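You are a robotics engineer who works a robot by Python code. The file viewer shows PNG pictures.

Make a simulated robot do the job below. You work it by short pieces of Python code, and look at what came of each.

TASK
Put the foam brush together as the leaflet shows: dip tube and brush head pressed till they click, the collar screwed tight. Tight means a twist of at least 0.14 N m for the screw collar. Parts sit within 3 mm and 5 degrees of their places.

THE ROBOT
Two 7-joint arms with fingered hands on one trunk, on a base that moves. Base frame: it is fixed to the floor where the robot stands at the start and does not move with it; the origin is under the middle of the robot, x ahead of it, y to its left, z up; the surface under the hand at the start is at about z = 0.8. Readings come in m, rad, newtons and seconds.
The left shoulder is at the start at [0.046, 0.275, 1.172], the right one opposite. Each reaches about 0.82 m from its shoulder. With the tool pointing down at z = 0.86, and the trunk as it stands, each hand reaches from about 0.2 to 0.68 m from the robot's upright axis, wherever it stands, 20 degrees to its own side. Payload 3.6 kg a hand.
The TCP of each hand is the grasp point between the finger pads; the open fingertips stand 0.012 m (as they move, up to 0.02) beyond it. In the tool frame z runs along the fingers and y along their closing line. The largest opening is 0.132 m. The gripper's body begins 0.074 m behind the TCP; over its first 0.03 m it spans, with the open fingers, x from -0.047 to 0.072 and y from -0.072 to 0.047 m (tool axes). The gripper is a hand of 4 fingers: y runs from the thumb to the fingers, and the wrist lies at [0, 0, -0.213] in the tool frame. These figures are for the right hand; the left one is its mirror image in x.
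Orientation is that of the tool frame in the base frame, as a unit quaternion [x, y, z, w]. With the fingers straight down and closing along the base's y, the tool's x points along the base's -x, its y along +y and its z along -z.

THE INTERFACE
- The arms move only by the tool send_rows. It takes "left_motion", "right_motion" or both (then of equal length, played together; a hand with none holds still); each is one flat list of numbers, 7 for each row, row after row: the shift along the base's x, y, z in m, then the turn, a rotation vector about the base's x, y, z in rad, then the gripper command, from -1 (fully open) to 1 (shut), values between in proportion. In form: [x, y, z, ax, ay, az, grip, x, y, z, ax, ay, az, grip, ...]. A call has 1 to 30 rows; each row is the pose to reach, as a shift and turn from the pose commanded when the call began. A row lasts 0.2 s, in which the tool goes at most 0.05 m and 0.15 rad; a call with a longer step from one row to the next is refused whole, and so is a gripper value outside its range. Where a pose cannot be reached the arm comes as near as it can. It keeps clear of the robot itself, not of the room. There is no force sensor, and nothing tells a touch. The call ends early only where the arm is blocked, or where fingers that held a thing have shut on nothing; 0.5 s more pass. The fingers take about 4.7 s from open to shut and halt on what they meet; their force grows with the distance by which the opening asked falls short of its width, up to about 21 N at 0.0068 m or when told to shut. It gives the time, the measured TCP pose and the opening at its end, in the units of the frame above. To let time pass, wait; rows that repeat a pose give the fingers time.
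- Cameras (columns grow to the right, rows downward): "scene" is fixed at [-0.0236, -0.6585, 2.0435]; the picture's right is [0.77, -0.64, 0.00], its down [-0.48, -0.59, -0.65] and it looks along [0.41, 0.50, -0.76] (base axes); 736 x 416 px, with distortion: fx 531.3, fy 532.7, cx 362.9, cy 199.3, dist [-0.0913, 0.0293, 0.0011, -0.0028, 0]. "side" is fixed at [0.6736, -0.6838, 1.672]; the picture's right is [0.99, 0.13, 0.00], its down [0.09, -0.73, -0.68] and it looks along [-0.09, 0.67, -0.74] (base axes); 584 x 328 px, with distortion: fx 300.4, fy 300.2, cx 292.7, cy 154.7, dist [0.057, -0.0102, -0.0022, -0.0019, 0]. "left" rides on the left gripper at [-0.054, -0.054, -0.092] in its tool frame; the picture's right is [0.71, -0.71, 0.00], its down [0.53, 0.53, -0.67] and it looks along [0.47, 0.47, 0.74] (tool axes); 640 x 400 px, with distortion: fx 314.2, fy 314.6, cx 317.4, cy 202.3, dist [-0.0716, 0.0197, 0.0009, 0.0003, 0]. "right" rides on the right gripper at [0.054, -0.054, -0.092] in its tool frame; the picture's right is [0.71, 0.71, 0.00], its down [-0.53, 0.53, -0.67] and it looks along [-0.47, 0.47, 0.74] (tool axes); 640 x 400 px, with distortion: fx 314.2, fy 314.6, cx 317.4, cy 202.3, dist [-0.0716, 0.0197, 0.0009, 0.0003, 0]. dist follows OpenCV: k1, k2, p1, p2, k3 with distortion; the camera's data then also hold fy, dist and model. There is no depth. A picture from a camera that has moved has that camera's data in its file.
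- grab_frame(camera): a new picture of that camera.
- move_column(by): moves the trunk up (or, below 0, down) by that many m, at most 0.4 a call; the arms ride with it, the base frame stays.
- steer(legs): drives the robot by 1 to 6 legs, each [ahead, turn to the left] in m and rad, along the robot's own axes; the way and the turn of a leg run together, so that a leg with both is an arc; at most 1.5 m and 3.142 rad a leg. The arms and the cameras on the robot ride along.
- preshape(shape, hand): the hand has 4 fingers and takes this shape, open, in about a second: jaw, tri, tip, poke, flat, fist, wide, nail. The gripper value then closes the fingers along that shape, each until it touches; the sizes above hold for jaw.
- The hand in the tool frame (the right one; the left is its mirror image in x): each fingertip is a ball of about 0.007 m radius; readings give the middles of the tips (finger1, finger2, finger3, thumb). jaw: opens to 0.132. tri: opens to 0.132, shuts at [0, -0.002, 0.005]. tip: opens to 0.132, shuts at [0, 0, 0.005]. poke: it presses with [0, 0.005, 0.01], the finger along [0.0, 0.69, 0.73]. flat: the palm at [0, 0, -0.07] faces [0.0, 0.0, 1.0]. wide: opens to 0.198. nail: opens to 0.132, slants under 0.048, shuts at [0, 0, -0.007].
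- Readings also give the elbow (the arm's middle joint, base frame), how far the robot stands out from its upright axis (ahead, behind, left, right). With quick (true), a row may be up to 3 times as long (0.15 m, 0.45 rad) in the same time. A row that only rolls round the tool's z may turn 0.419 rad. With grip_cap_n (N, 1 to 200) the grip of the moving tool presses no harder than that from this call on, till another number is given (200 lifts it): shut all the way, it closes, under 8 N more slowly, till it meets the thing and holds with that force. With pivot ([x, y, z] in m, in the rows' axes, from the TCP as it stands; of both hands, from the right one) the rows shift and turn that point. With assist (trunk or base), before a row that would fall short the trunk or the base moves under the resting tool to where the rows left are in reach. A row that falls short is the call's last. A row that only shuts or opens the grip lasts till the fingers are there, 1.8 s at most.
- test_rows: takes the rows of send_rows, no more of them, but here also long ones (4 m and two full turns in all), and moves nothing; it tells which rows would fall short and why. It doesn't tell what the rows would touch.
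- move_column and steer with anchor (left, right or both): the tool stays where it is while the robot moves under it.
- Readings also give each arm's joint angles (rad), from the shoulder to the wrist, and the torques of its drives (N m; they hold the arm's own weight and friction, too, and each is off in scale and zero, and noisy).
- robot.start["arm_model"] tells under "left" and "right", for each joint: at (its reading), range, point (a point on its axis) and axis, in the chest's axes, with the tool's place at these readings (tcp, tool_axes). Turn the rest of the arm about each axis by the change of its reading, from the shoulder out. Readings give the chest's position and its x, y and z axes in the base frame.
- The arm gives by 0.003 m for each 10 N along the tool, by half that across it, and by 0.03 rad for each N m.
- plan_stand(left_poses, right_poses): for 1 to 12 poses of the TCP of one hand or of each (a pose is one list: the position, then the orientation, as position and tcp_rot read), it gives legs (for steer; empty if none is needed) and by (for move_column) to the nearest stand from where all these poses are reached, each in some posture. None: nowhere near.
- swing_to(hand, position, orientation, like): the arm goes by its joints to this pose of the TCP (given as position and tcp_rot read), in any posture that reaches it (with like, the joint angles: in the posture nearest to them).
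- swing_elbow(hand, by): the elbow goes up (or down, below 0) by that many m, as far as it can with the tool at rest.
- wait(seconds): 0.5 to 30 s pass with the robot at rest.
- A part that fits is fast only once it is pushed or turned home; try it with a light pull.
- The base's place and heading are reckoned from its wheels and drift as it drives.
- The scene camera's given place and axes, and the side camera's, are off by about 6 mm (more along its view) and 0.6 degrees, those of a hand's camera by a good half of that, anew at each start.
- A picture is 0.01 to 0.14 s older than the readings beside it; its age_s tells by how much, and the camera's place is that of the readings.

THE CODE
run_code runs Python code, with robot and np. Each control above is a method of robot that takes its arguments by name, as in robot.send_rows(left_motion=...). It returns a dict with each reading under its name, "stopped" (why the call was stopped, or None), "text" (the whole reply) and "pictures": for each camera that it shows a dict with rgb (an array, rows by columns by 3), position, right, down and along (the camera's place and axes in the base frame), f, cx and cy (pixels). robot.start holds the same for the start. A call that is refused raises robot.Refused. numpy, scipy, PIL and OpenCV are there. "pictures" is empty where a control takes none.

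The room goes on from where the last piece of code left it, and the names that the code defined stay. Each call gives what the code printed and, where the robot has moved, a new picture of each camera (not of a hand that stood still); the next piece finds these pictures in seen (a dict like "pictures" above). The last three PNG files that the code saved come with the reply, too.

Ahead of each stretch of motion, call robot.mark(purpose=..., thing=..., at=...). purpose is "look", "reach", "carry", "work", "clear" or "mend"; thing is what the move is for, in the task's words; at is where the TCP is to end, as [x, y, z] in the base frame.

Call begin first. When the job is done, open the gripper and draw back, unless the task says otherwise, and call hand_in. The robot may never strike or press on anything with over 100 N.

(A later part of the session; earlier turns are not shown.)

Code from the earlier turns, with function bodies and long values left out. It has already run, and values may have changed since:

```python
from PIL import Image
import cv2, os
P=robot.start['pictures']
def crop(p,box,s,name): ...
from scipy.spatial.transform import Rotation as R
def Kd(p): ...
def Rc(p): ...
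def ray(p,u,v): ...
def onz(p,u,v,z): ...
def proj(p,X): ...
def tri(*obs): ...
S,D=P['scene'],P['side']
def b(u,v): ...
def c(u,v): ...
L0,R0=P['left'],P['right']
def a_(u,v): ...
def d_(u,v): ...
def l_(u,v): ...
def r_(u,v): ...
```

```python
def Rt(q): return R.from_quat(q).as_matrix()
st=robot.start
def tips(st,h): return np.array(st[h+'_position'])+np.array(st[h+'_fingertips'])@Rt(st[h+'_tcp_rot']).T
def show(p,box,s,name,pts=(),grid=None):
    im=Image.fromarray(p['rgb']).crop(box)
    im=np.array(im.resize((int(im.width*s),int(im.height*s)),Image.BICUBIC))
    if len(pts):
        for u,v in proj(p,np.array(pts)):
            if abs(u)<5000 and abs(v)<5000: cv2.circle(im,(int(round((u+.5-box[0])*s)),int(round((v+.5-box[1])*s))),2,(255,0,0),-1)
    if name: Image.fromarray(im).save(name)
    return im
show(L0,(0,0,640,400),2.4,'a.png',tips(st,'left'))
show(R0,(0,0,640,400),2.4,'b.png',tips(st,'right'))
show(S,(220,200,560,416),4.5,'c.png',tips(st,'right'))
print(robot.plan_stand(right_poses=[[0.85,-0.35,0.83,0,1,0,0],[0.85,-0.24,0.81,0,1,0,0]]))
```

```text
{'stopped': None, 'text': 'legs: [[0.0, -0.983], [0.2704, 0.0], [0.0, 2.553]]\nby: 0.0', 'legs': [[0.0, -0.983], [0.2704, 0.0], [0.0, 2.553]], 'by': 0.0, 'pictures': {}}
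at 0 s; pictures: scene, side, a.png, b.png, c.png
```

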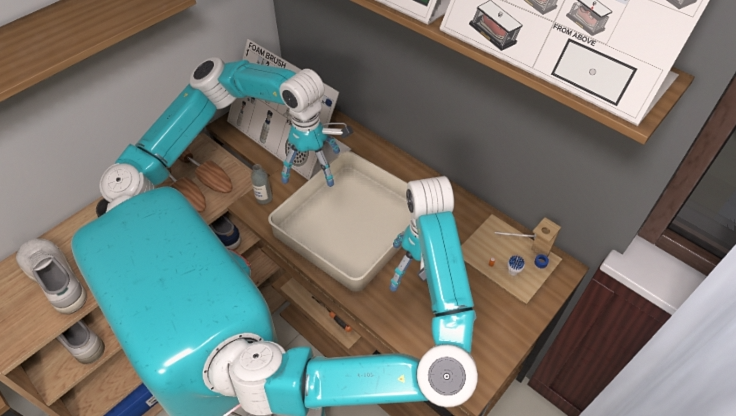

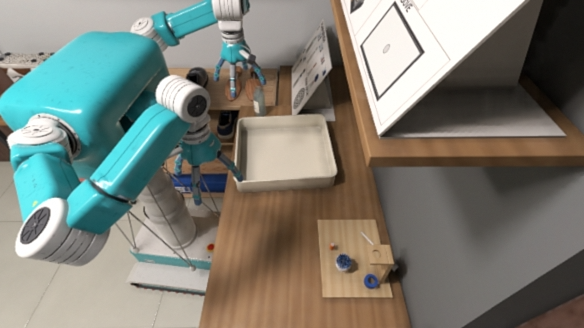

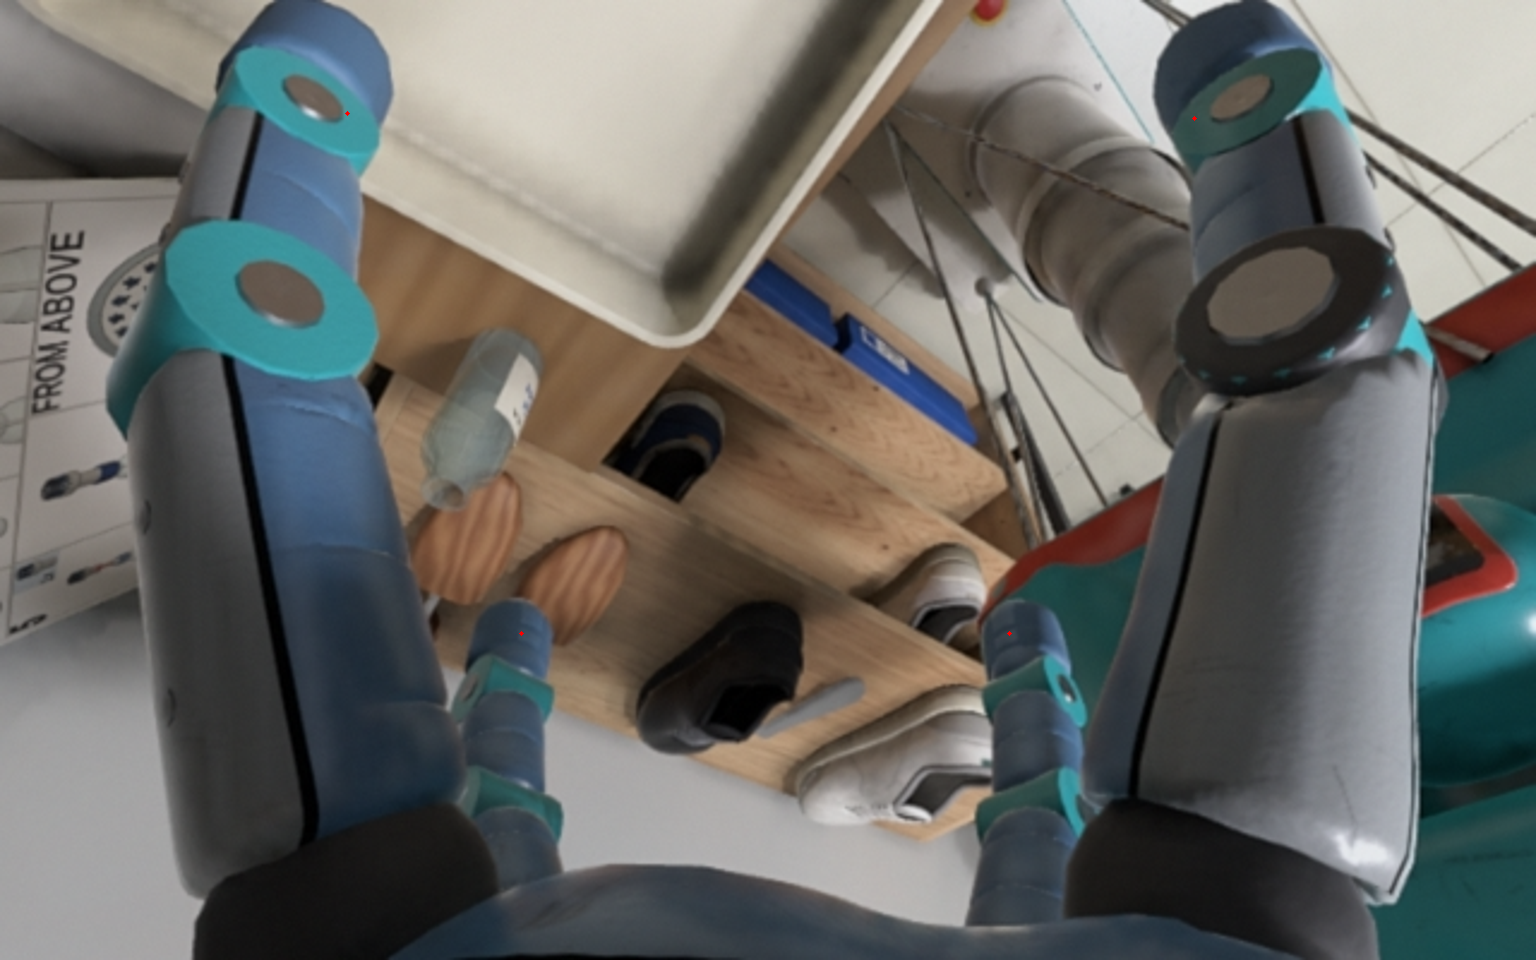

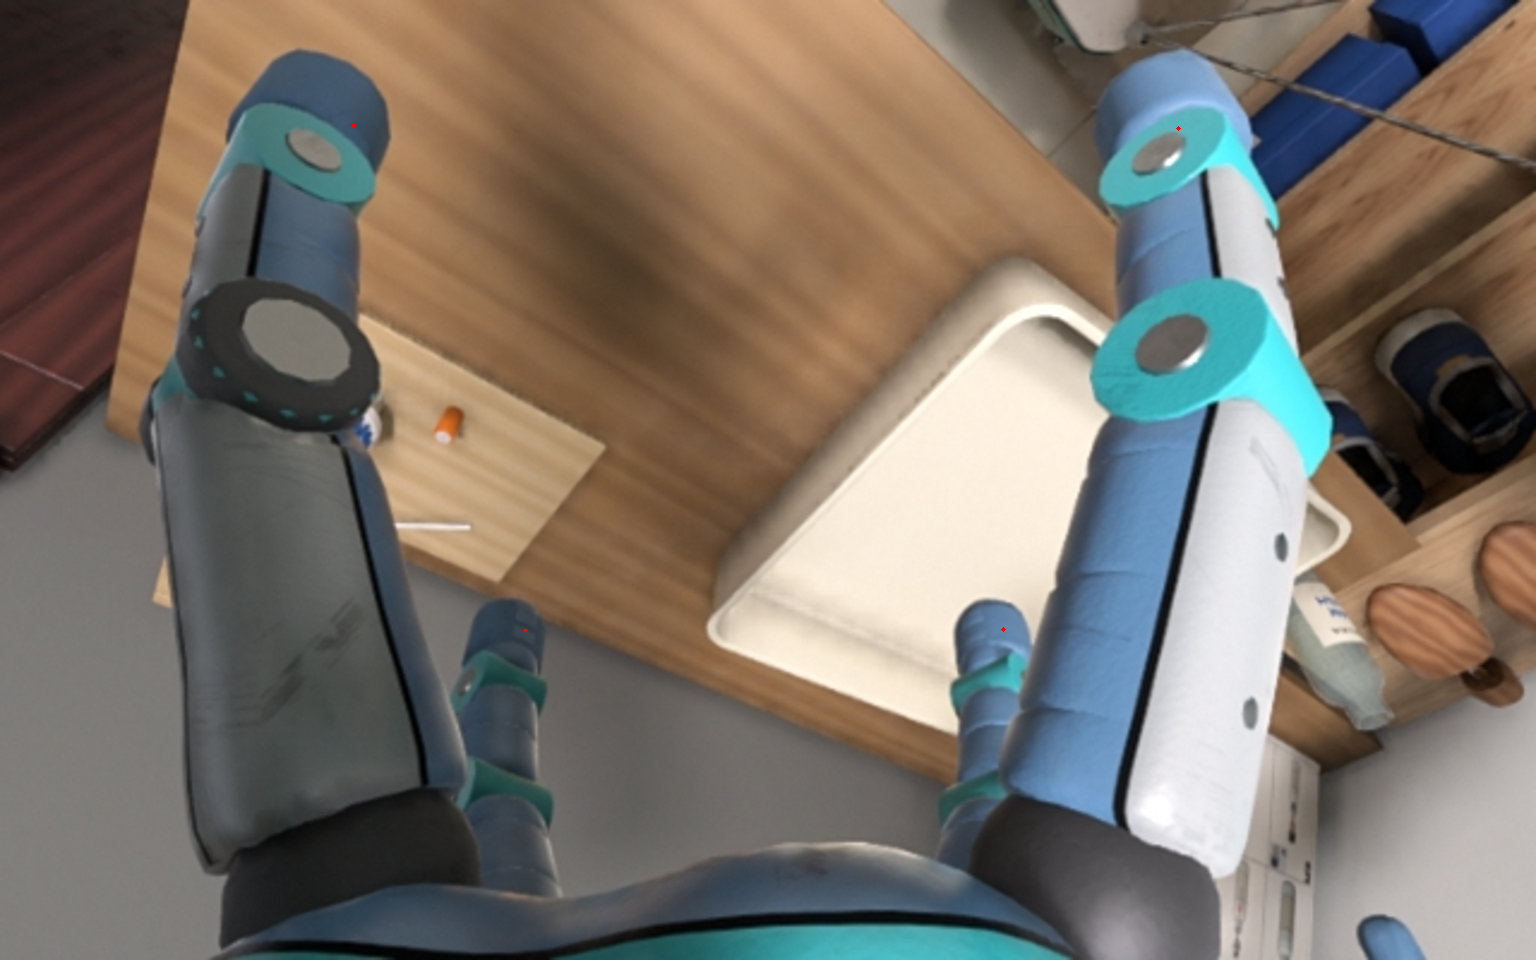

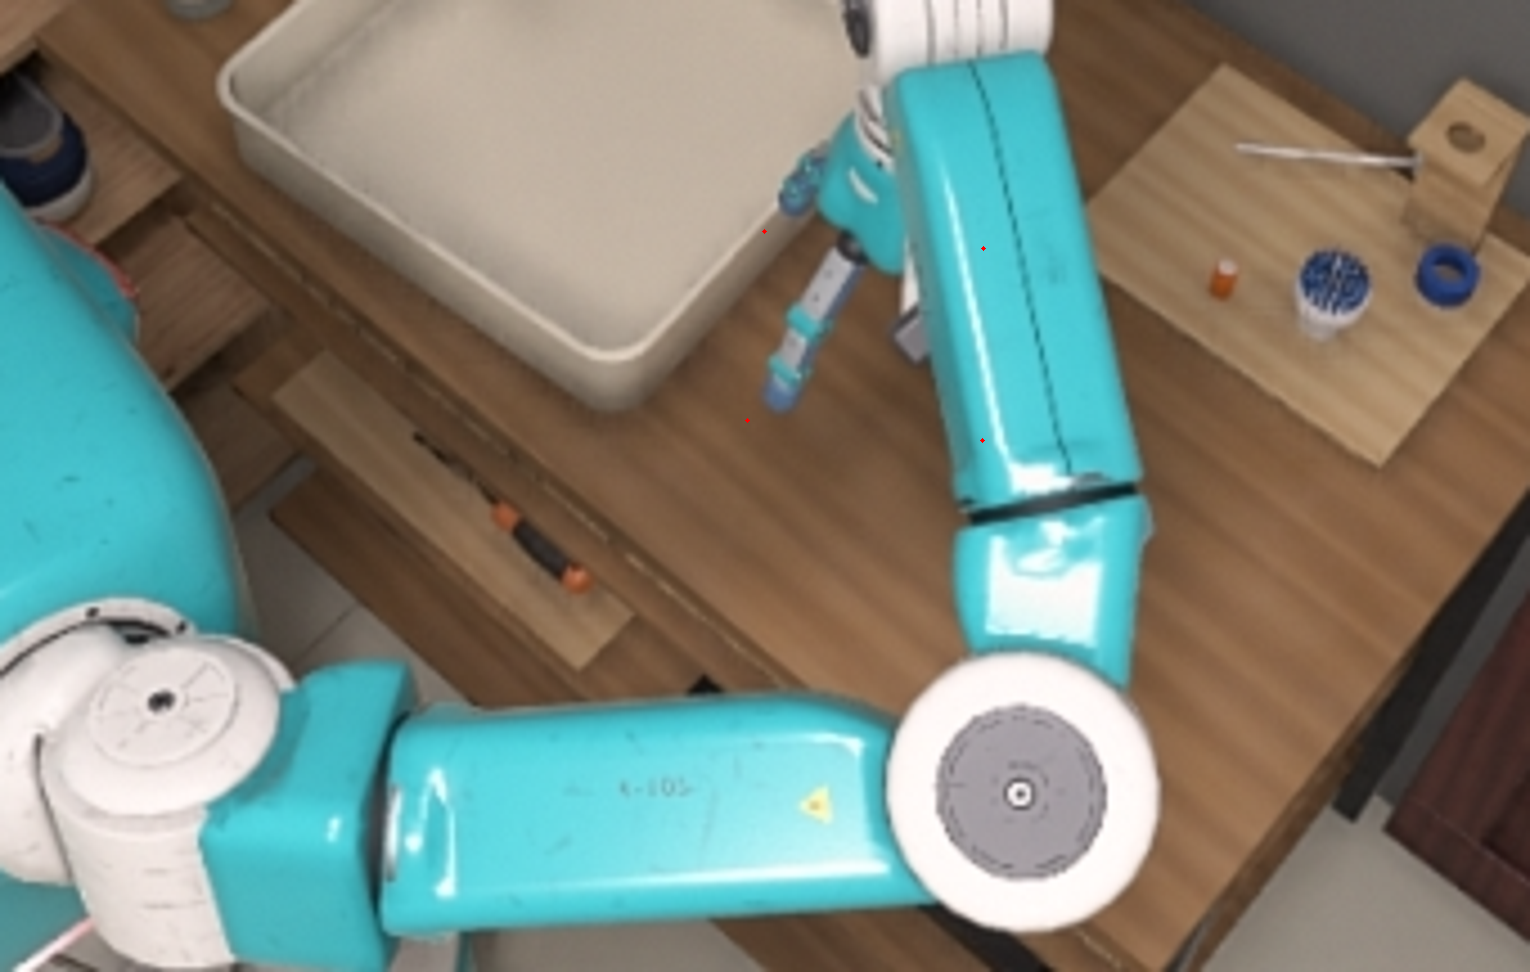

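```python
from scipy.optimize import least_squares
S['cam']='scene';D['cam']='side';L0['cam']='left';R0['cam']='right'
CAMS=['scene','side','left','right']
COR={k:np.zeros(6) for k in CAMS}
def fix(p,cor=None):
    c_=(cor or COR)[p['cam']]
    M=R.from_matrix(Rc(p)).as_matrix(); M2=M@R.from_rotvec(c_[:3]).as_matrix()
    q=dict(p); q['position']=np.array(p['position'])+M@c_[3:]; q['right'],q['down'],q['along']=M2.T
    return q
def pj(p,X):
    c=(np.atleast_2d(X)-p['position'])@Rc(p); x=c[:,0]/c[:,2];y=c[:,1]/c[:,2];k1,k2,p1,p2,k3=p['dist'];r2=x*x+y*y;f=1+k1*r2+k2*r2*r2
    return np.stack([p['f']*(x*f+2*p1*x*y+p2*(r2+2*x*x))+p['cx'],p['fy']*(y*f+p1*(r2+2*y*y)+2*p2*x*y)+p['cy']],1)
def px(p,box,s): return lambda u,v:(p,box[0]+u/s-.5,box[1]+v/s-.5)
s45=px(S,(220,200),4.5); d25=px(D,(0,0),2.5); s2=px(S,(0,0),2); l24=px(L0,(0,0),2.4); r24=px(R0,(0,0),2.4)
tl,tr=tips(st,'left'),tips(st,'right')
known=[(tl[0],[a_(760,785),d_(382,495)]),(tl[3],[a_(722,982),d_(200,572),r24(1380,938)]),(tl[2],[a_(450,962),d_(97,475),l24(1018,636)]),(tl[1],[l24(516,636)]),
(tr[0],[s45(781,395),d25(445,430)]),(tr[1],[s45(794,200),r24(990,635)]),(tr[3],[d25(495,503)]),(tr[2],[d25(599,443),r24(510,633)])]
pts={'leaf TL':[a_(226,113),d_(738,115)],'leaf TR':[a_(773,430),d_(793,408)],'leaf BL':[a_(104,604),d_(551,410),r24(1319,764)],'bottle top':[a_(280,882),d_(352,525),l_(742,580),r24(1375,721)],
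'orange top':[b(342,473),c(260,315),r_(382,436)],'board FL':[b(337,114),c(605,118),r_(542,858)],'tube end':[b(358,263),c(489,216),r_(464,698)],'board NL':[c(140,118),r_(857,464)],
'board FR':[b(898,470),c(742,738)],'board NR':[b(613,830),c(181,738)],'stand hole':[b(765,243),c(612,390)],'stand FL':[b(765,138),c(718,317)],'stand FR':[b(888,217),c(753,470),r24(153,601)],'stand NR':[b(795,332),c(562,470)],
'brush top':[b(535,497),c(350,447)],'collar top':[b(735,475),c(570,603)],'shelf corner':[s2(1294,274),d25(923,392)],'table FR':[s2(1175,534),r24(106,426)],'table NL':[l24(603,463),d_(243,637),r24(1420,545)],'table FL':[d_(481,395),r24(1383,746)]}
names=list(pts)
X0=np.array([tri(*pts[n])[0] for n in names])
def res(x,verbose=False):
    cor={k:x[6*i:6*i+6] for i,k in enumerate(CAMS)}; X=x[24:].reshape(-1,3)
    F={id(p):fix(p,cor) for p in (S,D,L0,R0)}
    r=[]
    for k in CAMS:
        s=1 if k in('scene','side') else .55
        r+=list(cor[k][:3]/(0.009*s))+list(cor[k][3:]/(np.array([.006,.006,.012])*s))
    for n,Xi,obs in [('tip',a,b_) for a,b_ in known]+[(n,X[i],pts[n]) for i,n in enumerate(names)]:
        e=[(pj(F[id(p)],Xi)[0]-[u,v])/(3 if (n=='tip' and p['cam'] in('left','right')) else 0.6) for p,u,v in obs]
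        if verbose: print(n,Xi,np.round(np.ravel(e),1))
        r+=list(np.ravel(e))
    zb=[X[names.index(n),2] for n in names if n.startswith('board')]
    r+=list((np.array(zb)-np.mean(zb))/0.0005)
    return np.array(r)
sol=least_squares(res,np.r_[np.zeros(24),X0.ravel()],loss='soft_l1',x_scale=0.01)
res(sol.x,True)
COR={k:sol.x[6*i:6*i+6] for i,k in enumerate(CAMS)};print(COR)
W=dict(zip(names,sol.x[24:].reshape(-1,3)))
```

```text
tip [0.4831 0.0828 1.1508] [-0.9  0.  -0.8  0.1]
tip [0.4093 0.0096 1.1509] [-0.8 -0.3 -0.2 -0.8  1.9  0.2]
tip [0.3374 0.0828 1.1507] [ 0.2 -0.1  0.7 -0.7 -0.  -0.1]
tip [0.4103 0.1559 1.1506] [ 0.1 -0.3]
tip [ 0.3527 -0.2721  1.1284] [ 0.  -1.8  1.5  0.1]
tip [ 0.425  -0.2008  1.1275] [ 0.8  0.7 -0.1 -0.5]
tip [ 0.4251 -0.3451  1.1283] [0.2 0.1]
tip [ 0.4967 -0.2729  1.128 ] [-0.7  2.5  0.1 -0.2]
leaf TL [0.627  0.7558 1.0624] [-0.   0.4  0.3 -0.5]
leaf TR [0.6896 0.3469 1.059 ] [-0.   0.4  0.2 -0.5]
leaf BL [0.4802 0.7379 0.8031] [-0.1  0.1  0.2  0.6  0.1  0.2]
bottle top [0.3905 0.3556 0.9382] [ 0.1 -0.3 -0.6 -0.1  0.1  0.2 -0.3 -0.1]
orange top [ 0.7391 -0.2575  0.8331] [ 0.   0.2  0.1 -0.2 -0.  -0. ]
board FL [ 0.8762 -0.1388  0.8049] [-0.  -0.5 -0.5  0.1 -0.2  0.1]
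tube end [ 0.8283 -0.1915  0.8086] [ 0.2 -0.6 -0.1 -0.1  0.  -0.3]
board NL [ 0.6891 -0.1637  0.805 ] [ 0.4 -0.1  0.1 -0.3]
board FR [ 0.9091 -0.3745  0.805 ] [ 0.1 -0.2 -0.1  0.1]
board NR [ 0.7208 -0.4008  0.805 ] [-0.1  0.1  0.1 -0. ]
stand hole [ 0.8426 -0.3235  0.9426] [ 0.   0.1  0.  -0.1]
stand FL [ 0.877  -0.2956  0.9439] [-0.2 -0.6 -0.2  0.6]
stand FR [ 0.8842 -0.3429  0.941 ] [ 0.3 -0.  -0.1  0.   0.1  0. ]
stand NR [ 0.8267 -0.3498  0.9369] [-0.1 -0.3 -0.1  0.3]
brush top [ 0.7711 -0.3117  0.8502] [ 0.   0.1  0.  -0.1]
collar top [ 0.851  -0.343   0.8207] [ 0.1  0.4  0.1 -0.4]
shelf corner [ 0.7285 -0.4683  1.4486] [ 0.1  0.6  0.1 -0.3]
table FR [ 0.9416 -0.4395  0.8008] [0.  1.8 0.1 0.7]
table NL [0.2881 0.3802 0.8073] [-0.2  0.1 -0.6  0.8  0.   0.2]
table FL [0.4113 0.7695 0.7952] [0.1 0.1 0.1 0. ]
{'scene': array([-0.0101, -0.0105,  0.0067, -0.0027,  0.0016, -0.0023]), 'side': array([ 0.0012, -0.0046, -0.0015,  0.0055, -0.0017, -0.005 ]), 'left': array([-0.0019, -0.0011, -0.001 , -0.0003,  0.0001,  0.0042]), 'right': array([-0.0062,  0.0027, -0.002 ,  0.0024, -0.0013,  0.0005])}
at 0 s; pictures: none, as the robot has not moved
```

```python
def F(o): return (fix(o[0]),o[1],o[2])
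def oz(o,z): return onz(*F(o),z)
def T(*o): return tri(*[F(x) for x in o])
print('table NR',oz(s45(1165,972),0.8),oz(s45(1085,930),0.8),oz(s45(620,545),0.8),oz(s45(215,208),0.8),oz(d25(500,818),0.8),oz(d25(566,460),0.8))
print('tray',T(s45(612,358),r24(1040,308)),T(d25(838,436),r24(712,630)),T(s45(222,90),l24(675,342),r24(1348,527)))
for z in (0.1,0.2,0.3,0.4,0.5,0.6): print(z,'low shelf',oz(s45(235,380),z),oz(s45(272,517),z),oz(s45(715,920),z),oz(s45(580,668),z))
for z in (0.0,0.1,0.2,0.3): print(z,'base',oz(d25(317,705),z),oz(d25(515,735),z),oz(d25(328,630),z),oz(d25(527,655),z),oz(d25(527,618),z))
print('estop',T(d25(527,618),l24(988,6)))
print('table leg',oz(s45(1350,820),0.0),'cabinet',oz(s45(1385,830),0.0),oz(s2(1205,530),0.85))
print('shoe rack',T(l24(922,840),s2(0,480)), T(l24(392,372),d_(455,632)),oz(l24(392,372),0.8),oz(l24(922,840),0.8),oz(l24(975,660),0.8),oz(l24(690,520),0.8))
def ortho(p,z,x0,x1,y0,y1,m):
    xs=np.arange(x1,x0,-m);ys=np.arange(y1,y0,-m)
    G=np.stack(list(np.meshgrid(xs,ys,indexing='ij'))+[np.full((len(xs),len(ys)),z)],-1)
    uv=pj(fix(p),G.reshape(-1,3)).reshape(len(xs),len(ys),2).astype(np.float32)
    return cv2.remap(p['rgb'],uv[...,0],uv[...,1],cv2.INTER_CUBIC)
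im=ortho(S,0.8,-0.2,1.1,-0.8,0.9,0.00125)
for x in np.arange(-0.2,1.11,0.1): cv2.line(im,(0,int((1.1-x)/.00125)),(2000,int((1.1-x)/.00125)),(255,255,0),1); cv2.putText(im,'%.1f'%x,(0,int((1.1-x)/.00125)),0,.5,(255,0,0))
for y in np.arange(-0.8,0.91,0.1): cv2.line(im,(int((.9-y)/.00125),0),(int((.9-y)/.00125),2000),(255,255,0),1); cv2.putText(im,'%.1f'%y,(int((.9-y)/.00125),15),0,.5,(255,0,0))
Image.fromarray(im).save('a.png')
show(D,(100,120,260,328),6,'b.png');show(S,(250,260,600,416),4.4,'c.png');
```

```text
table NR [ 0.4134 -0.5185  0.8   ] [ 0.3975 -0.4765  0.8   ] [ 0.3512 -0.1508  0.8   ] [0.3006 0.1956 0.8   ] [ 0.4134 -0.5106  0.8   ] [ 0.348  -0.0565  0.8   ]
tray (array([ 0.4011, -0.0839,  0.8672]), [0.0003, 0.0003]) (array([ 0.7347, -0.0137,  0.8637]), [0.001, 0.001]) (array([0.3352, 0.2299, 0.8603]), [0.0031, 0.0025, 0.0031])
0.1 low shelf [0.3924 0.4983 0.1   ] [0.3396 0.357  0.1   ] [ 0.4129 -0.1748  0.1   ] [0.4641 0.0661 0.1   ]
0.2 low shelf [0.3708 0.4387 0.2   ] [0.3207 0.3047 0.2   ] [ 0.3902 -0.1997  0.2   ] [0.4388 0.0288 0.2   ]
0.3 low shelf [0.3492 0.3792 0.3   ] [0.3018 0.2525 0.3   ] [ 0.3676 -0.2246  0.3   ] [ 0.4135 -0.0085  0.3   ]
0.4 low shelf [0.3276 0.3197 0.4   ] [0.283  0.2002 0.4   ] [ 0.3449 -0.2495  0.4   ] [ 0.3883 -0.0458  0.4   ]
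0.5 low shelf [0.306  0.2602 0.5   ] [0.2641 0.148  0.5   ] [ 0.3223 -0.2744  0.5   ] [ 0.363 -0.083  0.5  ]
0.6 low shelf [0.2844 0.2007 0.6   ] [0.2452 0.0957 0.6   ] [ 0.2996 -0.2993  0.6   ] [ 0.3377 -0.1203  0.6   ]
0.0 base [-0.2917 -0.19    0.    ] [ 0.1476 -0.2001  0.    ] [-0.3537 -0.0285  0.    ] [ 0.1166 -0.0316  0.    ] [0.0879 0.054  0.    ]
0.1 base [-0.2338 -0.2195  0.1   ] [ 0.1793 -0.2291  0.1   ] [-0.2921 -0.0677  0.1   ] [ 0.1502 -0.0706  0.1   ] [0.1232 0.0099 0.1   ]
0.2 base [-0.1759 -0.2491  0.2   ] [ 0.211 -0.258  0.2  ] [-0.2305 -0.1069  0.2   ] [ 0.1838 -0.1096  0.2   ] [ 0.1584 -0.0342  0.2   ]
0.3 base [-0.118  -0.2786  0.3   ] [ 0.2428 -0.2869  0.3   ] [-0.1689 -0.146   0.3   ] [ 0.2173 -0.1485  0.3   ] [ 0.1937 -0.0783  0.3   ]
estop (array([ 0.167 , -0.045 ,  0.2246]), [0.0002, 0.0002])
table leg [ 0.917  -0.4434  0.    ] cabinet [ 0.9336 -0.4695  0.    ] [ 0.9429 -0.4692  0.85  ]
shoe rack (array([-0.2846,  0.5497,  0.9097]), [0.0398, 0.0398]) (array([0.4438, 0.4353, 0.7884]), [0.0005, 0.0005]) [0.4439 0.4246 0.8   ] [-0.4541  0.6315  0.8   ] [-0.138   0.3302  0.8   ] [0.1965 0.3845 0.8   ]
at 0 s; pictures: a.png, b.png, c.png
```

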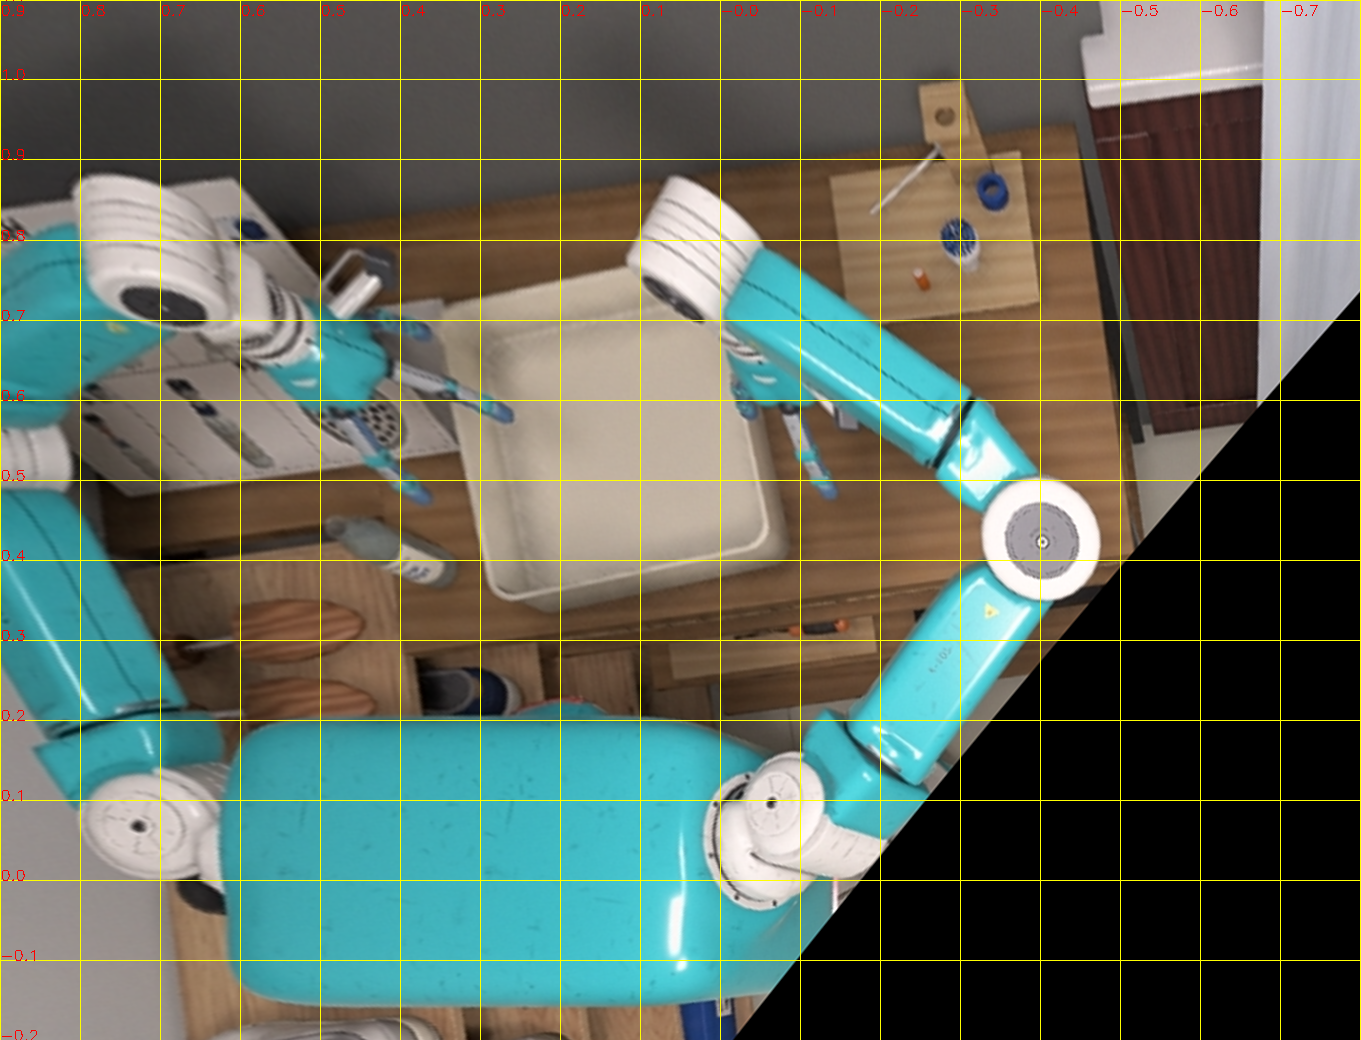

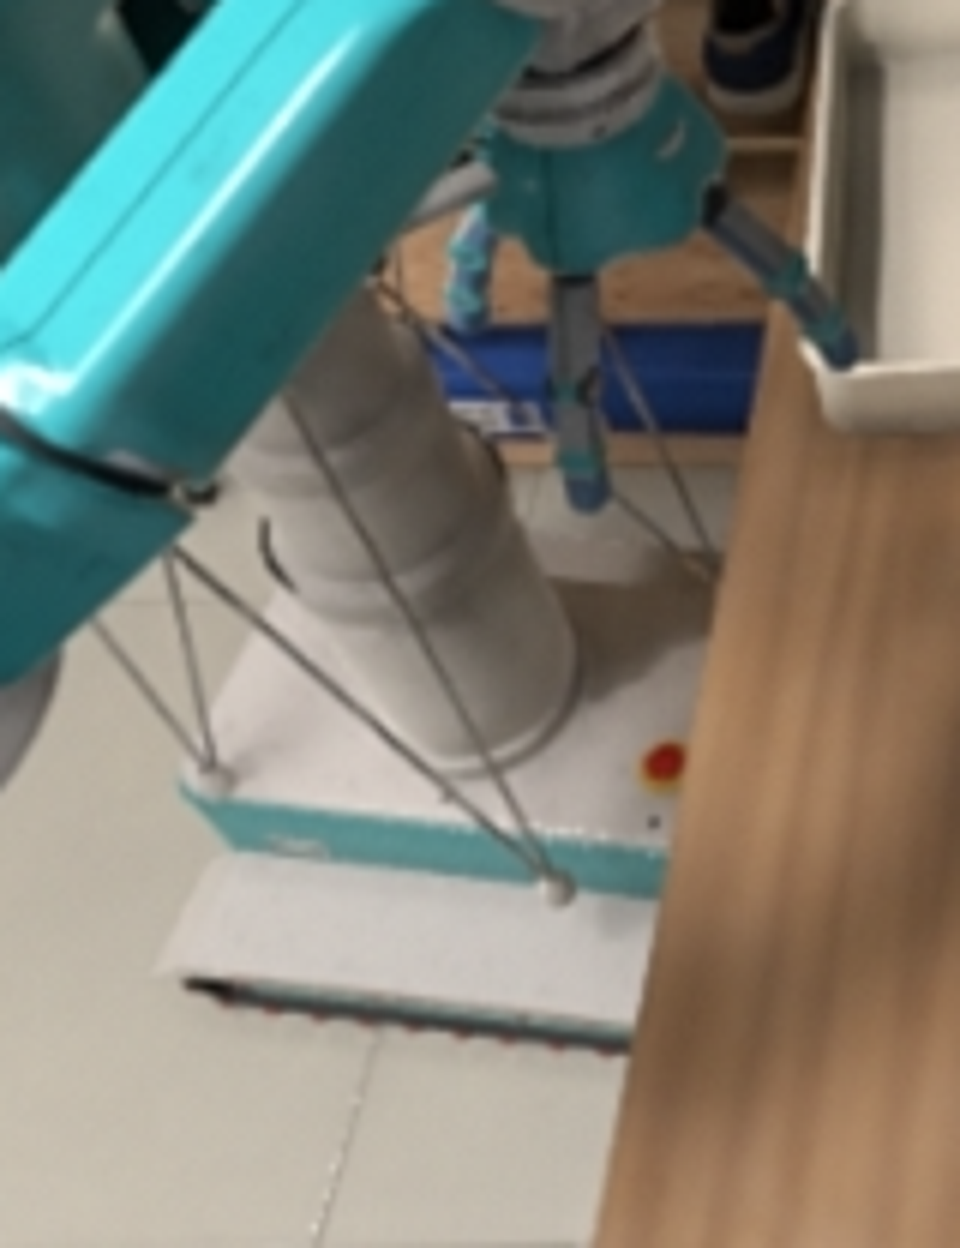

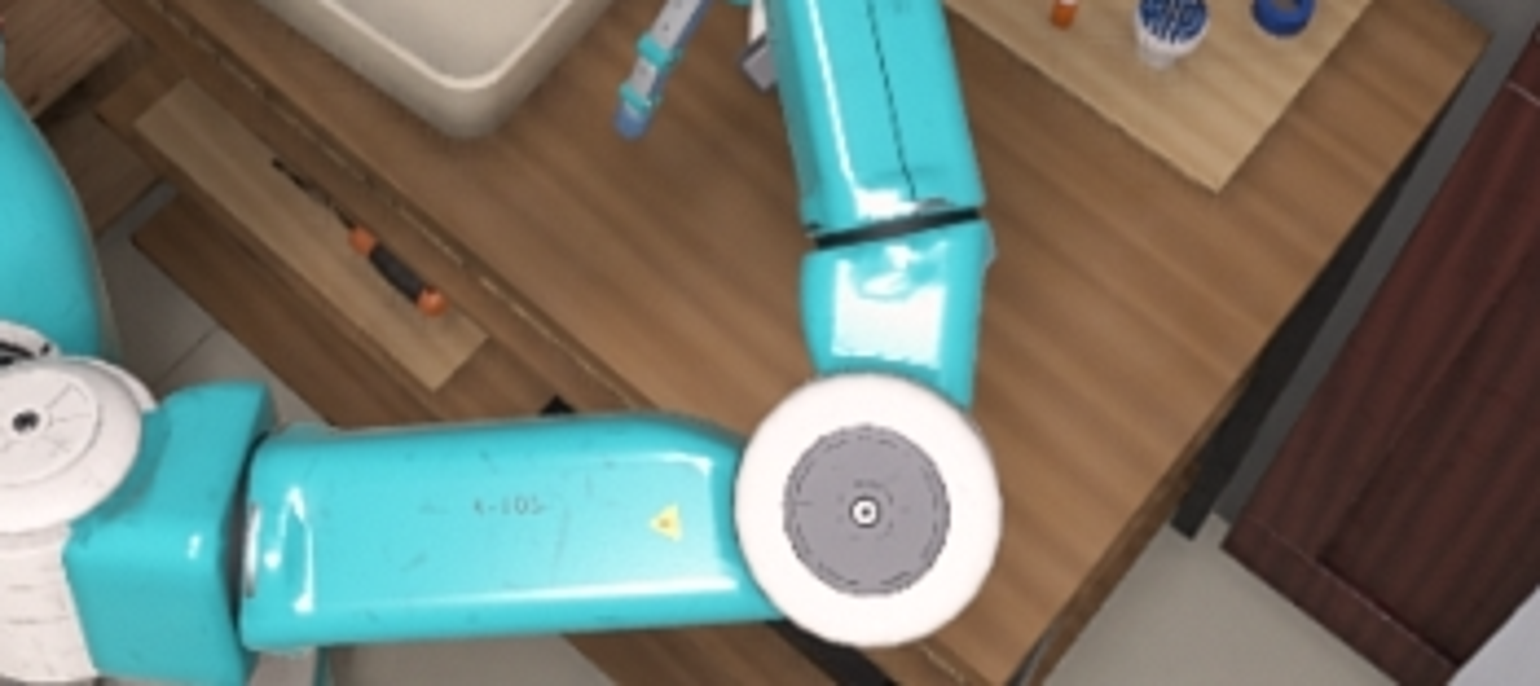

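```python
AM=st['arm_model']
def fk(h,q,full=False):
    m=AM[h];Rm=np.eye(3);t=np.zeros(3);ps=[]
    for i in range(7):
        p=np.array(m['point'][i]);ax=np.array(m['axis'][i]);ax/=np.linalg.norm(ax)
        ps.append(Rm@p+t)
        Ri=R.from_rotvec(ax*(q[i]-m['at'][i])).as_matrix()
        t=Rm@(p-Ri@p)+t;Rm=Rm@Ri
    out=(Rm@np.array(m['tcp'])+t,Rm@np.array(m['tool_axes']).T)
    return out+(np.array(ps),) if full else out
CMD={h:[np.array(st[h+'_position']),Rt(st[h+'_tcp_rot']),-1.0] for h in('left','right')}
last=st
def rv(M): return R.from_matrix(M).as_rotvec()
def RV(v): return R.from_rotvec(v).as_matrix()
def Rz(a): return RV([0,0,np.radians(a)])
def Ry(a): return RV([0,np.radians(a),0])
def Rx(a): return RV([np.radians(a),0,0])
DOWN=np.diag([-1.,1,-1])
def path(h,wps,v=0.04,w=0.13):
    """wps: (pos,rot,grip[,step or -rows]) -> absolute poses, one a row"""
    p,M,g=CMD[h];out=[]
    for wp in wps:
        p1=p if wp[0] is None else np.array(wp[0],float);M1=M if wp[1] is None else wp[1];g1=g if wp[2] is None else wp[2]
        vv=wp[3] if len(wp)>3 else v
        r=rv(M1@M.T)
        n=int(-vv) if vv<0 else max(1,int(np.ceil(max(np.linalg.norm(p1-p)/vv,np.linalg.norm(r)/w)-1e-9)))
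        for i in range(1,n+1):
            s=i/n;out.append((p+(p1-p)*s,RV(r*s)@M,g+(g1-g)*s))
        p,M,g=p1,M1,g1
    return out
def rows(h,ps):
    p0,M0,_=CMD[h]
    return [float(x) for p,M,g in ps for x in (*(p-p0),*rv(M@M0.T),np.clip(g,-1,1))]
def pack(left,right):
    n=max(len(left or []),len(right or []));d={}
    for h,ps in(('left',left),('right',right)):
        if ps: d[h]=list(ps)+[ps[-1]]*(n-len(ps))
    return d
def test(left=None,right=None,**k):
    d=pack(left,right);r=robot.test_rows(**{h+'_motion':rows(h,ps) for h,ps in d.items()},**k);return r
def rep(r,hs=('left','right')):
    print('t',r['t'],'stopped',r['stopped'])
    for h in hs:
        print(h,np.array(r[h+'_position']),'err',np.array(r[h+'_position'])-CMD[h][0],'rot err',rv(Rt(r[h+'_tcp_rot'])@CMD[h][1].T),'w',r[h+'_width'])
        print('  q',r[h+'_joint angles'],'tau',r[h+'_joint torques'],'elbow',r[h+'_elbow']);print('  tips',r[h+'_fingertips'])
    print('base',r['robot x, y, heading'],'chest',r['chest position'],r['chest axes'][2],r['trunk travel left (down, up)'])
LOG=[]
def go(left=None,right=None,quiet=False,**k):
    global last
    d=pack(left,right)
    r=robot.send_rows(**{h+'_motion':rows(h,ps) for h,ps in d.items()},**k);last=r;LOG.append(r)
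    for h,ps in d.items(): CMD[h]=list(ps[-1])
    if r['stopped']: print(r['text'])
    if not quiet or r['stopped']: rep(r,list(d))
    return r
def side_rot(az,dip=0,roll=-45): return Rz(az)@Ry(-90+dip)@Rz(roll)@DOWN
CT={'left':(Rt(st['left_tcp_rot']).T@(L0['position']-st['left_position']),Rt(st['left_tcp_rot']).T@Rc(L0)),'right':(Rt(st['right_tcp_rot']).T@(R0['position']-st['right_position']),Rt(st['right_tcp_rot']).T@Rc(R0))}
def vcam(h,p,M):
    q=dict(L0 if h=='left' else R0);q['position']=np.array(p)+M@CT[h][0];q['right'],q['down'],q['along']=(M@CT[h][1]).T;return q
leaf=np.array([W['leaf TL'],W['leaf TR'],W['leaf TR']+W['leaf BL']-W['leaf TL'],W['leaf BL']])
print(side_rot(0)@CT['left'][0])
for p,M in [([0.37,0.42,1.06],side_rot(-25,35)),([0.37,0.44,1.06],side_rot(-20,35,-65)),([0.38,0.44,1.07],side_rot(-22,25,-65)),([0.36,0.42,1.06],side_rot(-15,25,-65))]:
    print(pj(vcam('left',p,M),leaf).round())
print(test(left=path('left',[([0.38,0.44,1.07],side_rot(-22,25,-65),-1)]))['text'])
print(test(left=path('left',[([0.38,0.44,1.07],side_rot(-22,25,-65),-1),([0.31,0.356,0.93],side_rot(0,10),-1),([0.39,0.356,0.865],side_rot(0,0),-1)]))['text'])
```

```text
[-0.0919 -0.0769  0.0004]
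[[281. 376.]
 [164.  93.]
 [408.   9.]
 [481. 320.]]
[[357. 346.]
 [180. 103.]
 [395. -65.]
 [560. 255.]]
[[383. 345.]
 [232.  83.]
 [471. -90.]
 [626. 282.]]
[[358. 319.]
 [217.  74.]
 [456. -82.]
 [569. 268.]]
left hand would fall short: row 9, 10, 11, 12, 13, 14, 15 (row 9: joint 4 at its end (1 is at the shoulder); short by 0.007 m and 0.035 rad; another posture of the arm reaches the last pose; with assist the robot looks for a place from which the rows are in reach)
left fingertips at the last pose, as now bent (base frame): [[0.371, 0.372, 1.097], [0.421, 0.457, 1.129], [0.397, 0.505, 1.041], [0.346, 0.42, 1.009]]
left hand would fall short: row 9, 10, 11, 12, 13, 14, 15, 16, 17, 18, 19, 20, 21, 22, 23 (row 9: joint 4 at its end (1 is at the shoulder); short by 0.007 m and 0.035 rad; another posture of the arm reaches the last pose; with assist the robot looks for a place from which the rows are in reach)
left fingertips at the last pose, as now bent (base frame): [[0.394, 0.305, 0.918], [0.395, 0.408, 0.918], [0.395, 0.408, 0.815], [0.395, 0.305, 0.815]]
at 0 s; pictures: scene, side
```

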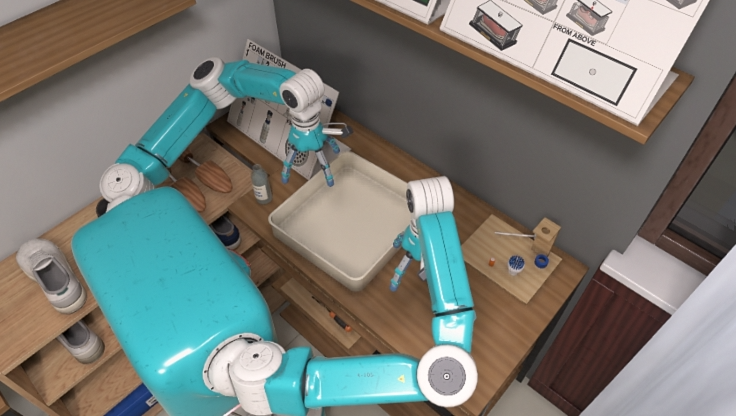

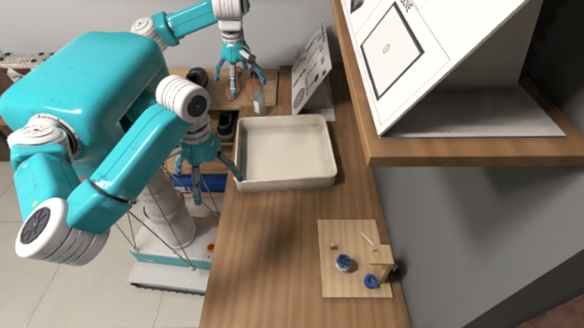

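```python
def chest(r=None):
    r=r or last;return np.array(r['chest position']),np.array(r['chest axes']).T
def ik(h,p,M,q0,ch=None,wq=0.002):
    c0,Cm=ch or chest();pl=Cm.T@(np.array(p)-c0);Ml=Cm.T@M;rg=np.array(AM[h]['range'])
    def f(q):
        a,B=fk(h,q);return np.r_[a-pl,0.2*rv(B@Ml.T),wq*(q-q0)]
    s=least_squares(f,np.clip(q0,rg[:,0]+.02,rg[:,1]-.02),bounds=(rg[:,0]+.01,rg[:,1]-.01),max_nfev=40)
    return s.x,np.linalg.norm(s.fun[:6]),c0+fk(h,s.x,True)[2]@Cm.T
q=np.array(AM['left']['at'])
for e in (0.035,0.3,0.5,1,2,2.51):
    q[3]=e;ps=fk('left',q,True)[2];print(e,np.linalg.norm(ps[5]-ps[1]))
sh=np.array([0.046,0.275,1.172]);rng=np.random.default_rng(0);c_=[]
for i in range(40000):
    p=rng.uniform([0.3,0.2,1.03],[0.52,0.5,1.18]);a=rng.uniform([-40,10,-90],[30,75,-10]);M=side_rot(*a)
    if np.linalg.norm(p-0.213*M[:,2]-sh)<0.27: continue
    uv=pj(vcam('left',p,M),leaf)
    if uv[:,0].min()<160 or uv[:,0].max()>470 or uv[:,1].min()<0 or uv[:,1].max()>335: continue
    if any(v>255 and not 235<u<410 for u,v in uv): continue
    c_.append((cv2.contourArea(uv.astype(np.float32)),p,a,uv))
c_.sort(key=lambda x:-x[0])
for x in c_[:8]: print(round(x[0]),x[1],x[2].round(),x[3].round().ravel())
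for az in (0,-15,15):
  for k in range(4):
    rg=np.array(AM['left']['range']);q,e,ps=ik('left',[0.39,0.356,0.87],side_rot(az),np.array(AM['left']['at']) if k==0 else rng.uniform(rg[:,0],rg[:,1]));print(az,q.round(2),round(e,4),ps[3])
```

```text
0.035 0.6009102333168643
0.3 0.6019673622119917
0.5 0.5957826947729037
1 0.5546026607837832
2 0.37377339349352945
2.51 0.2428266150318192
57442 [0.4643 0.3533 1.1496] [  0.  53. -38.] [240. 309. 175.  16. 446.  10. 394. 257.]
53385 [0.5174 0.3294 1.1424] [ 15.  61. -49.] [245. 307. 168.  36. 447.   1. 385. 237.]
49522 [0.4907 0.2984 1.1269] [ 12.  56. -58.] [284. 318. 173.  98. 439.  10. 421. 243.]
47429 [0.3678 0.3745 1.1766] [-19.  48. -29.] [238. 321. 178.  53. 395.  42. 392. 276.]
46865 [0.516  0.2905 1.1261] [ 10.  54. -48.] [266. 330. 193. 100. 463.  48. 408. 268.]
46397 [0.4861 0.2959 1.1438] [ 15.  59. -58.] [273. 305. 169.  83. 425.   5. 404. 231.]
45035 [0.4949 0.2525 1.062 ] [ 29.  56. -86.] [326. 317. 161. 194. 409.   7. 444. 219.]
44888 [0.4817 0.2827 1.1344] [  2.  47. -36.] [238. 330. 204.  91. 458.  88. 389. 296.]
0 [ 1.62  0.54 -2.56  2.28 -2.85  2.    0.61] 0.1044 [0.3539 0.3361 1.1662]
0 [-0.13  1.13 -0.79  2.19  1.91  0.98 -0.34] 0.0001 [0.009  0.5555 0.9953]
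0 [ 0.38  1.3  -1.44  2.21 -1.15 -1.36  2.96] 0.0001 [0.1052 0.5706 1.0504]
0 [-0.49  0.28 -0.03  2.17  2.85  0.09 -1.8 ] 0.0001 [-0.1122  0.3616  0.8763]
-15 [-0.46  0.65 -0.09  2.09 -2.85 -0.09 -2.09] 0.0001 [-0.0957  0.4632  0.921 ]
-15 [ 0.55 -0.06  2.56  0.04  0.99 -1.77  2.99] 0.2955 [0.1622 0.2712 0.8641]
-15 [-0.46  0.65 -0.09  2.09 -2.85 -0.09 -2.09] 0.0001 [-0.0958  0.4631  0.9209]
-15 [-0.43  0.86 -0.25  2.09 -1.85 -0.28 -2.99] 0.0002 [-0.0735  0.5105  0.956 ]
15 [ 1.58  0.59 -2.56  2.25 -2.85  2.    0.64] 0.0687 [0.3501 0.3531 1.1607]
15 [-0.48 -0.15  0.04  2.19 -0.16 -0.13  0.87] 0.0001 [-0.0964  0.2309  0.8629]
15 [-0.47  0.16 -0.14  2.19  2.    0.36 -1.13] 0.0001 [-0.1044  0.3204  0.8641]
15 [-0.41  0.43 -0.31  2.19  1.92  0.64 -0.89] 0.0002 [-0.087   0.401   0.8797]
at 0 s; pictures: none, as the robot has not moved
```

```python
LK=([0.46,0.35,1.145],side_rot(-2,54,-40),-1)
print(pj(vcam('left',LK[0],LK[1]),leaf).round())
print(test(left=path('left',[LK]))['text'])
for roll in (-45,45,-135):
  for az in (0,-15):
    ps=path('left',[LK+(-5,),([0.33,0.356,1.0],side_rot(az,30,(roll-40)/2),-1,-6),([0.31,0.356,0.89],side_rot(az,5,roll),-1,-6),([0.39,0.356,0.87],side_rot(az,0,roll),-1,-3)])
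    print(roll,az,test(left=ps)['text'].split('\n')[0])
```

```text
[[250. 320.]
 [166.  37.]
 [434.  10.]
 [402. 259.]]
every row is in reach
left fingertips at the last pose, as now bent (base frame): [[0.506, 0.302, 1.175], [0.502, 0.405, 1.17], [0.419, 0.399, 1.109], [0.423, 0.296, 1.115]]
-45 0 left hand would fall short: row 8, 9, 10, 11, 12, 13, 14, 15, 16, 17, 18, 19, 20 (row 8: joint 4 at its end (1 is at the shoulder); short by 0.019 m and 0.035 rad; another posture of the arm reaches the last pose; with assist the robot looks for a place from which the rows are in reach)
-45 -15 left hand would fall short: row 8, 9, 10, 11, 12, 13, 14, 15, 16, 17, 18, 19, 20 (row 8: joint 4 at its end (1 is at the shoulder); short by 0.007 m and 0.017 rad; another posture of the arm reaches the last pose; with assist the robot looks for a place from which the rows are in reach)
45 0 left hand would fall short: row 8, 9, 10, 11, 12, 13, 14, 15, 16, 17, 18, 19, 20 (row 8: joint 4 at its end (1 is at the shoulder); short by 0.019 m and 0.087 rad; another posture of the arm reaches the last pose; with assist the robot looks for a place from which the rows are in reach)
45 -15 left hand would fall short: row 8, 9, 10, 11, 12, 13, 14, 15, 16, 17, 18, 19, 20 (row 8: joint 4 at its end (1 is at the shoulder); short by 0.008 m and 0.035 rad; another posture of the arm reaches the last pose; with assist the robot looks for a place from which the rows are in reach)
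-135 0 left hand would fall short: row 8, 9, 10, 11, 12, 13, 14, 15, 16, 17, 18, 19, 20 (row 8: joint 4 at its end (1 is at the shoulder); short by 0.021 m and 0.087 rad; another posture of the arm reaches the last pose; with assist the robot looks for a place from which the rows are in reach)
-135 -15 left hand would fall short: row 8, 9, 10, 11, 12, 13, 14, 15, 16, 17, 18, 19, 20 (row 8: joint 4 at its end (1 is at the shoulder); short by 0.021 m and 0.122 rad; another posture of the arm reaches the last pose; with assist the robot looks for a place from which the rows are in reach)
at 0 s; pictures: scene, side
```

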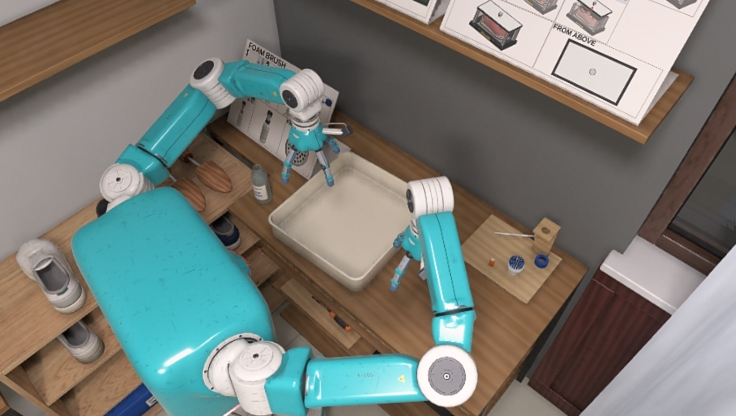

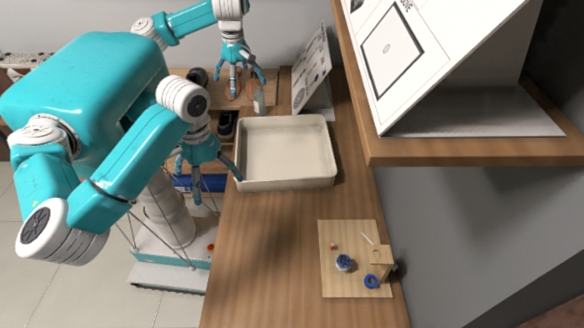

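```python
TH=np.degrees(np.arctan2(0.8762-0.6891+0*0,1)*0+0.138)
ux=Rz(TH)[:,0];uy=Rz(TH)[:,1]
def onpl(o,n,d):
    a,r=ray(*F(o));return a+r*(d-n@a)/(n@r)
print('corner of walls',onpl((S,278,40),ux,ux@W['table FR']),onpl((S,274,2),ux,ux@W['table FR']))
for dd in (0,0.03):
    B=[onpl(s2(*x),uy,uy@W['table FL']+dd) for x in((0,60),(150,0))];print(B)
    z=B[0][2];print('front',oz(s2(0,186),z),oz(s2(388,0),z),'under',onpl(s2(0,202),uy,uy@oz(s2(0,186),z)))
q=np.array(AM['left']['at'])
for p,M,g in path('left',[LK]):
    q,e,ps=ik('left',p,M,q);print(q.round(2),round(e,4),'elbow',ps[3],'wrist',ps[5])
show(S,(0,0,300,130),5,'a.png');
```

```text
corner of walls [0.7682 0.8086 0.9693] [0.7695 0.7991 1.1221]
[array([-0.0119,  0.7108,  1.3941]), array([0.1751, 0.7368, 1.3861])]
front [-0.0753  0.4579  1.3941] [0.3952 0.5106 1.3941] under [-0.0835  0.4567  1.3785]
[array([-0.0115,  0.7411,  1.3797]), array([0.1796, 0.7677, 1.3715])]
front [-0.0764  0.4826  1.3797] [0.4045 0.5365 1.3797] under [-0.0848  0.4814  1.3637]
[ 1.78  0.8  -1.02  1.72 -1.29  1.88 -0.29] 0.0 elbow [0.3259 0.3742 1.2712] wrist [0.4004 0.1112 1.3666]
[ 1.75  0.89 -1.    1.81 -1.35  1.87 -0.41] 0.0 elbow [0.3144 0.4041 1.2684] wrist [0.39   0.1413 1.3632]
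[ 1.71  1.   -0.98  1.9  -1.41  1.85 -0.54] 0.0 elbow [0.2991 0.4346 1.2644] wrist [0.3795 0.1729 1.3585]
[ 1.66  1.11 -0.95  1.98 -1.47  1.82 -0.68] 0.0 elbow [0.2792 0.465  1.2594] wrist [0.3692 0.2061 1.3525]
[ 1.6   1.23 -0.92  2.05 -1.53  1.76 -0.84] 0.0 elbow [0.254  0.4945 1.2539] wrist [0.3594 0.2409 1.3453]
[ 1.53  1.35 -0.89  2.1  -1.58  1.67 -1.01] 0.0 elbow [0.2231 0.5219 1.2489] wrist [0.3503 0.2772 1.3369]
[ 1.45  1.49 -0.87  2.14 -1.61  1.54 -1.19] 0.0 elbow [0.1866 0.5453 1.2461] wrist [0.342  0.315  1.3275]
[ 1.37  1.63 -0.86  2.15 -1.62  1.37 -1.38] 0.0 elbow [0.1461 0.5624 1.2474] wrist [0.3349 0.3543 1.3172]
at 0 s; pictures: a.png
```

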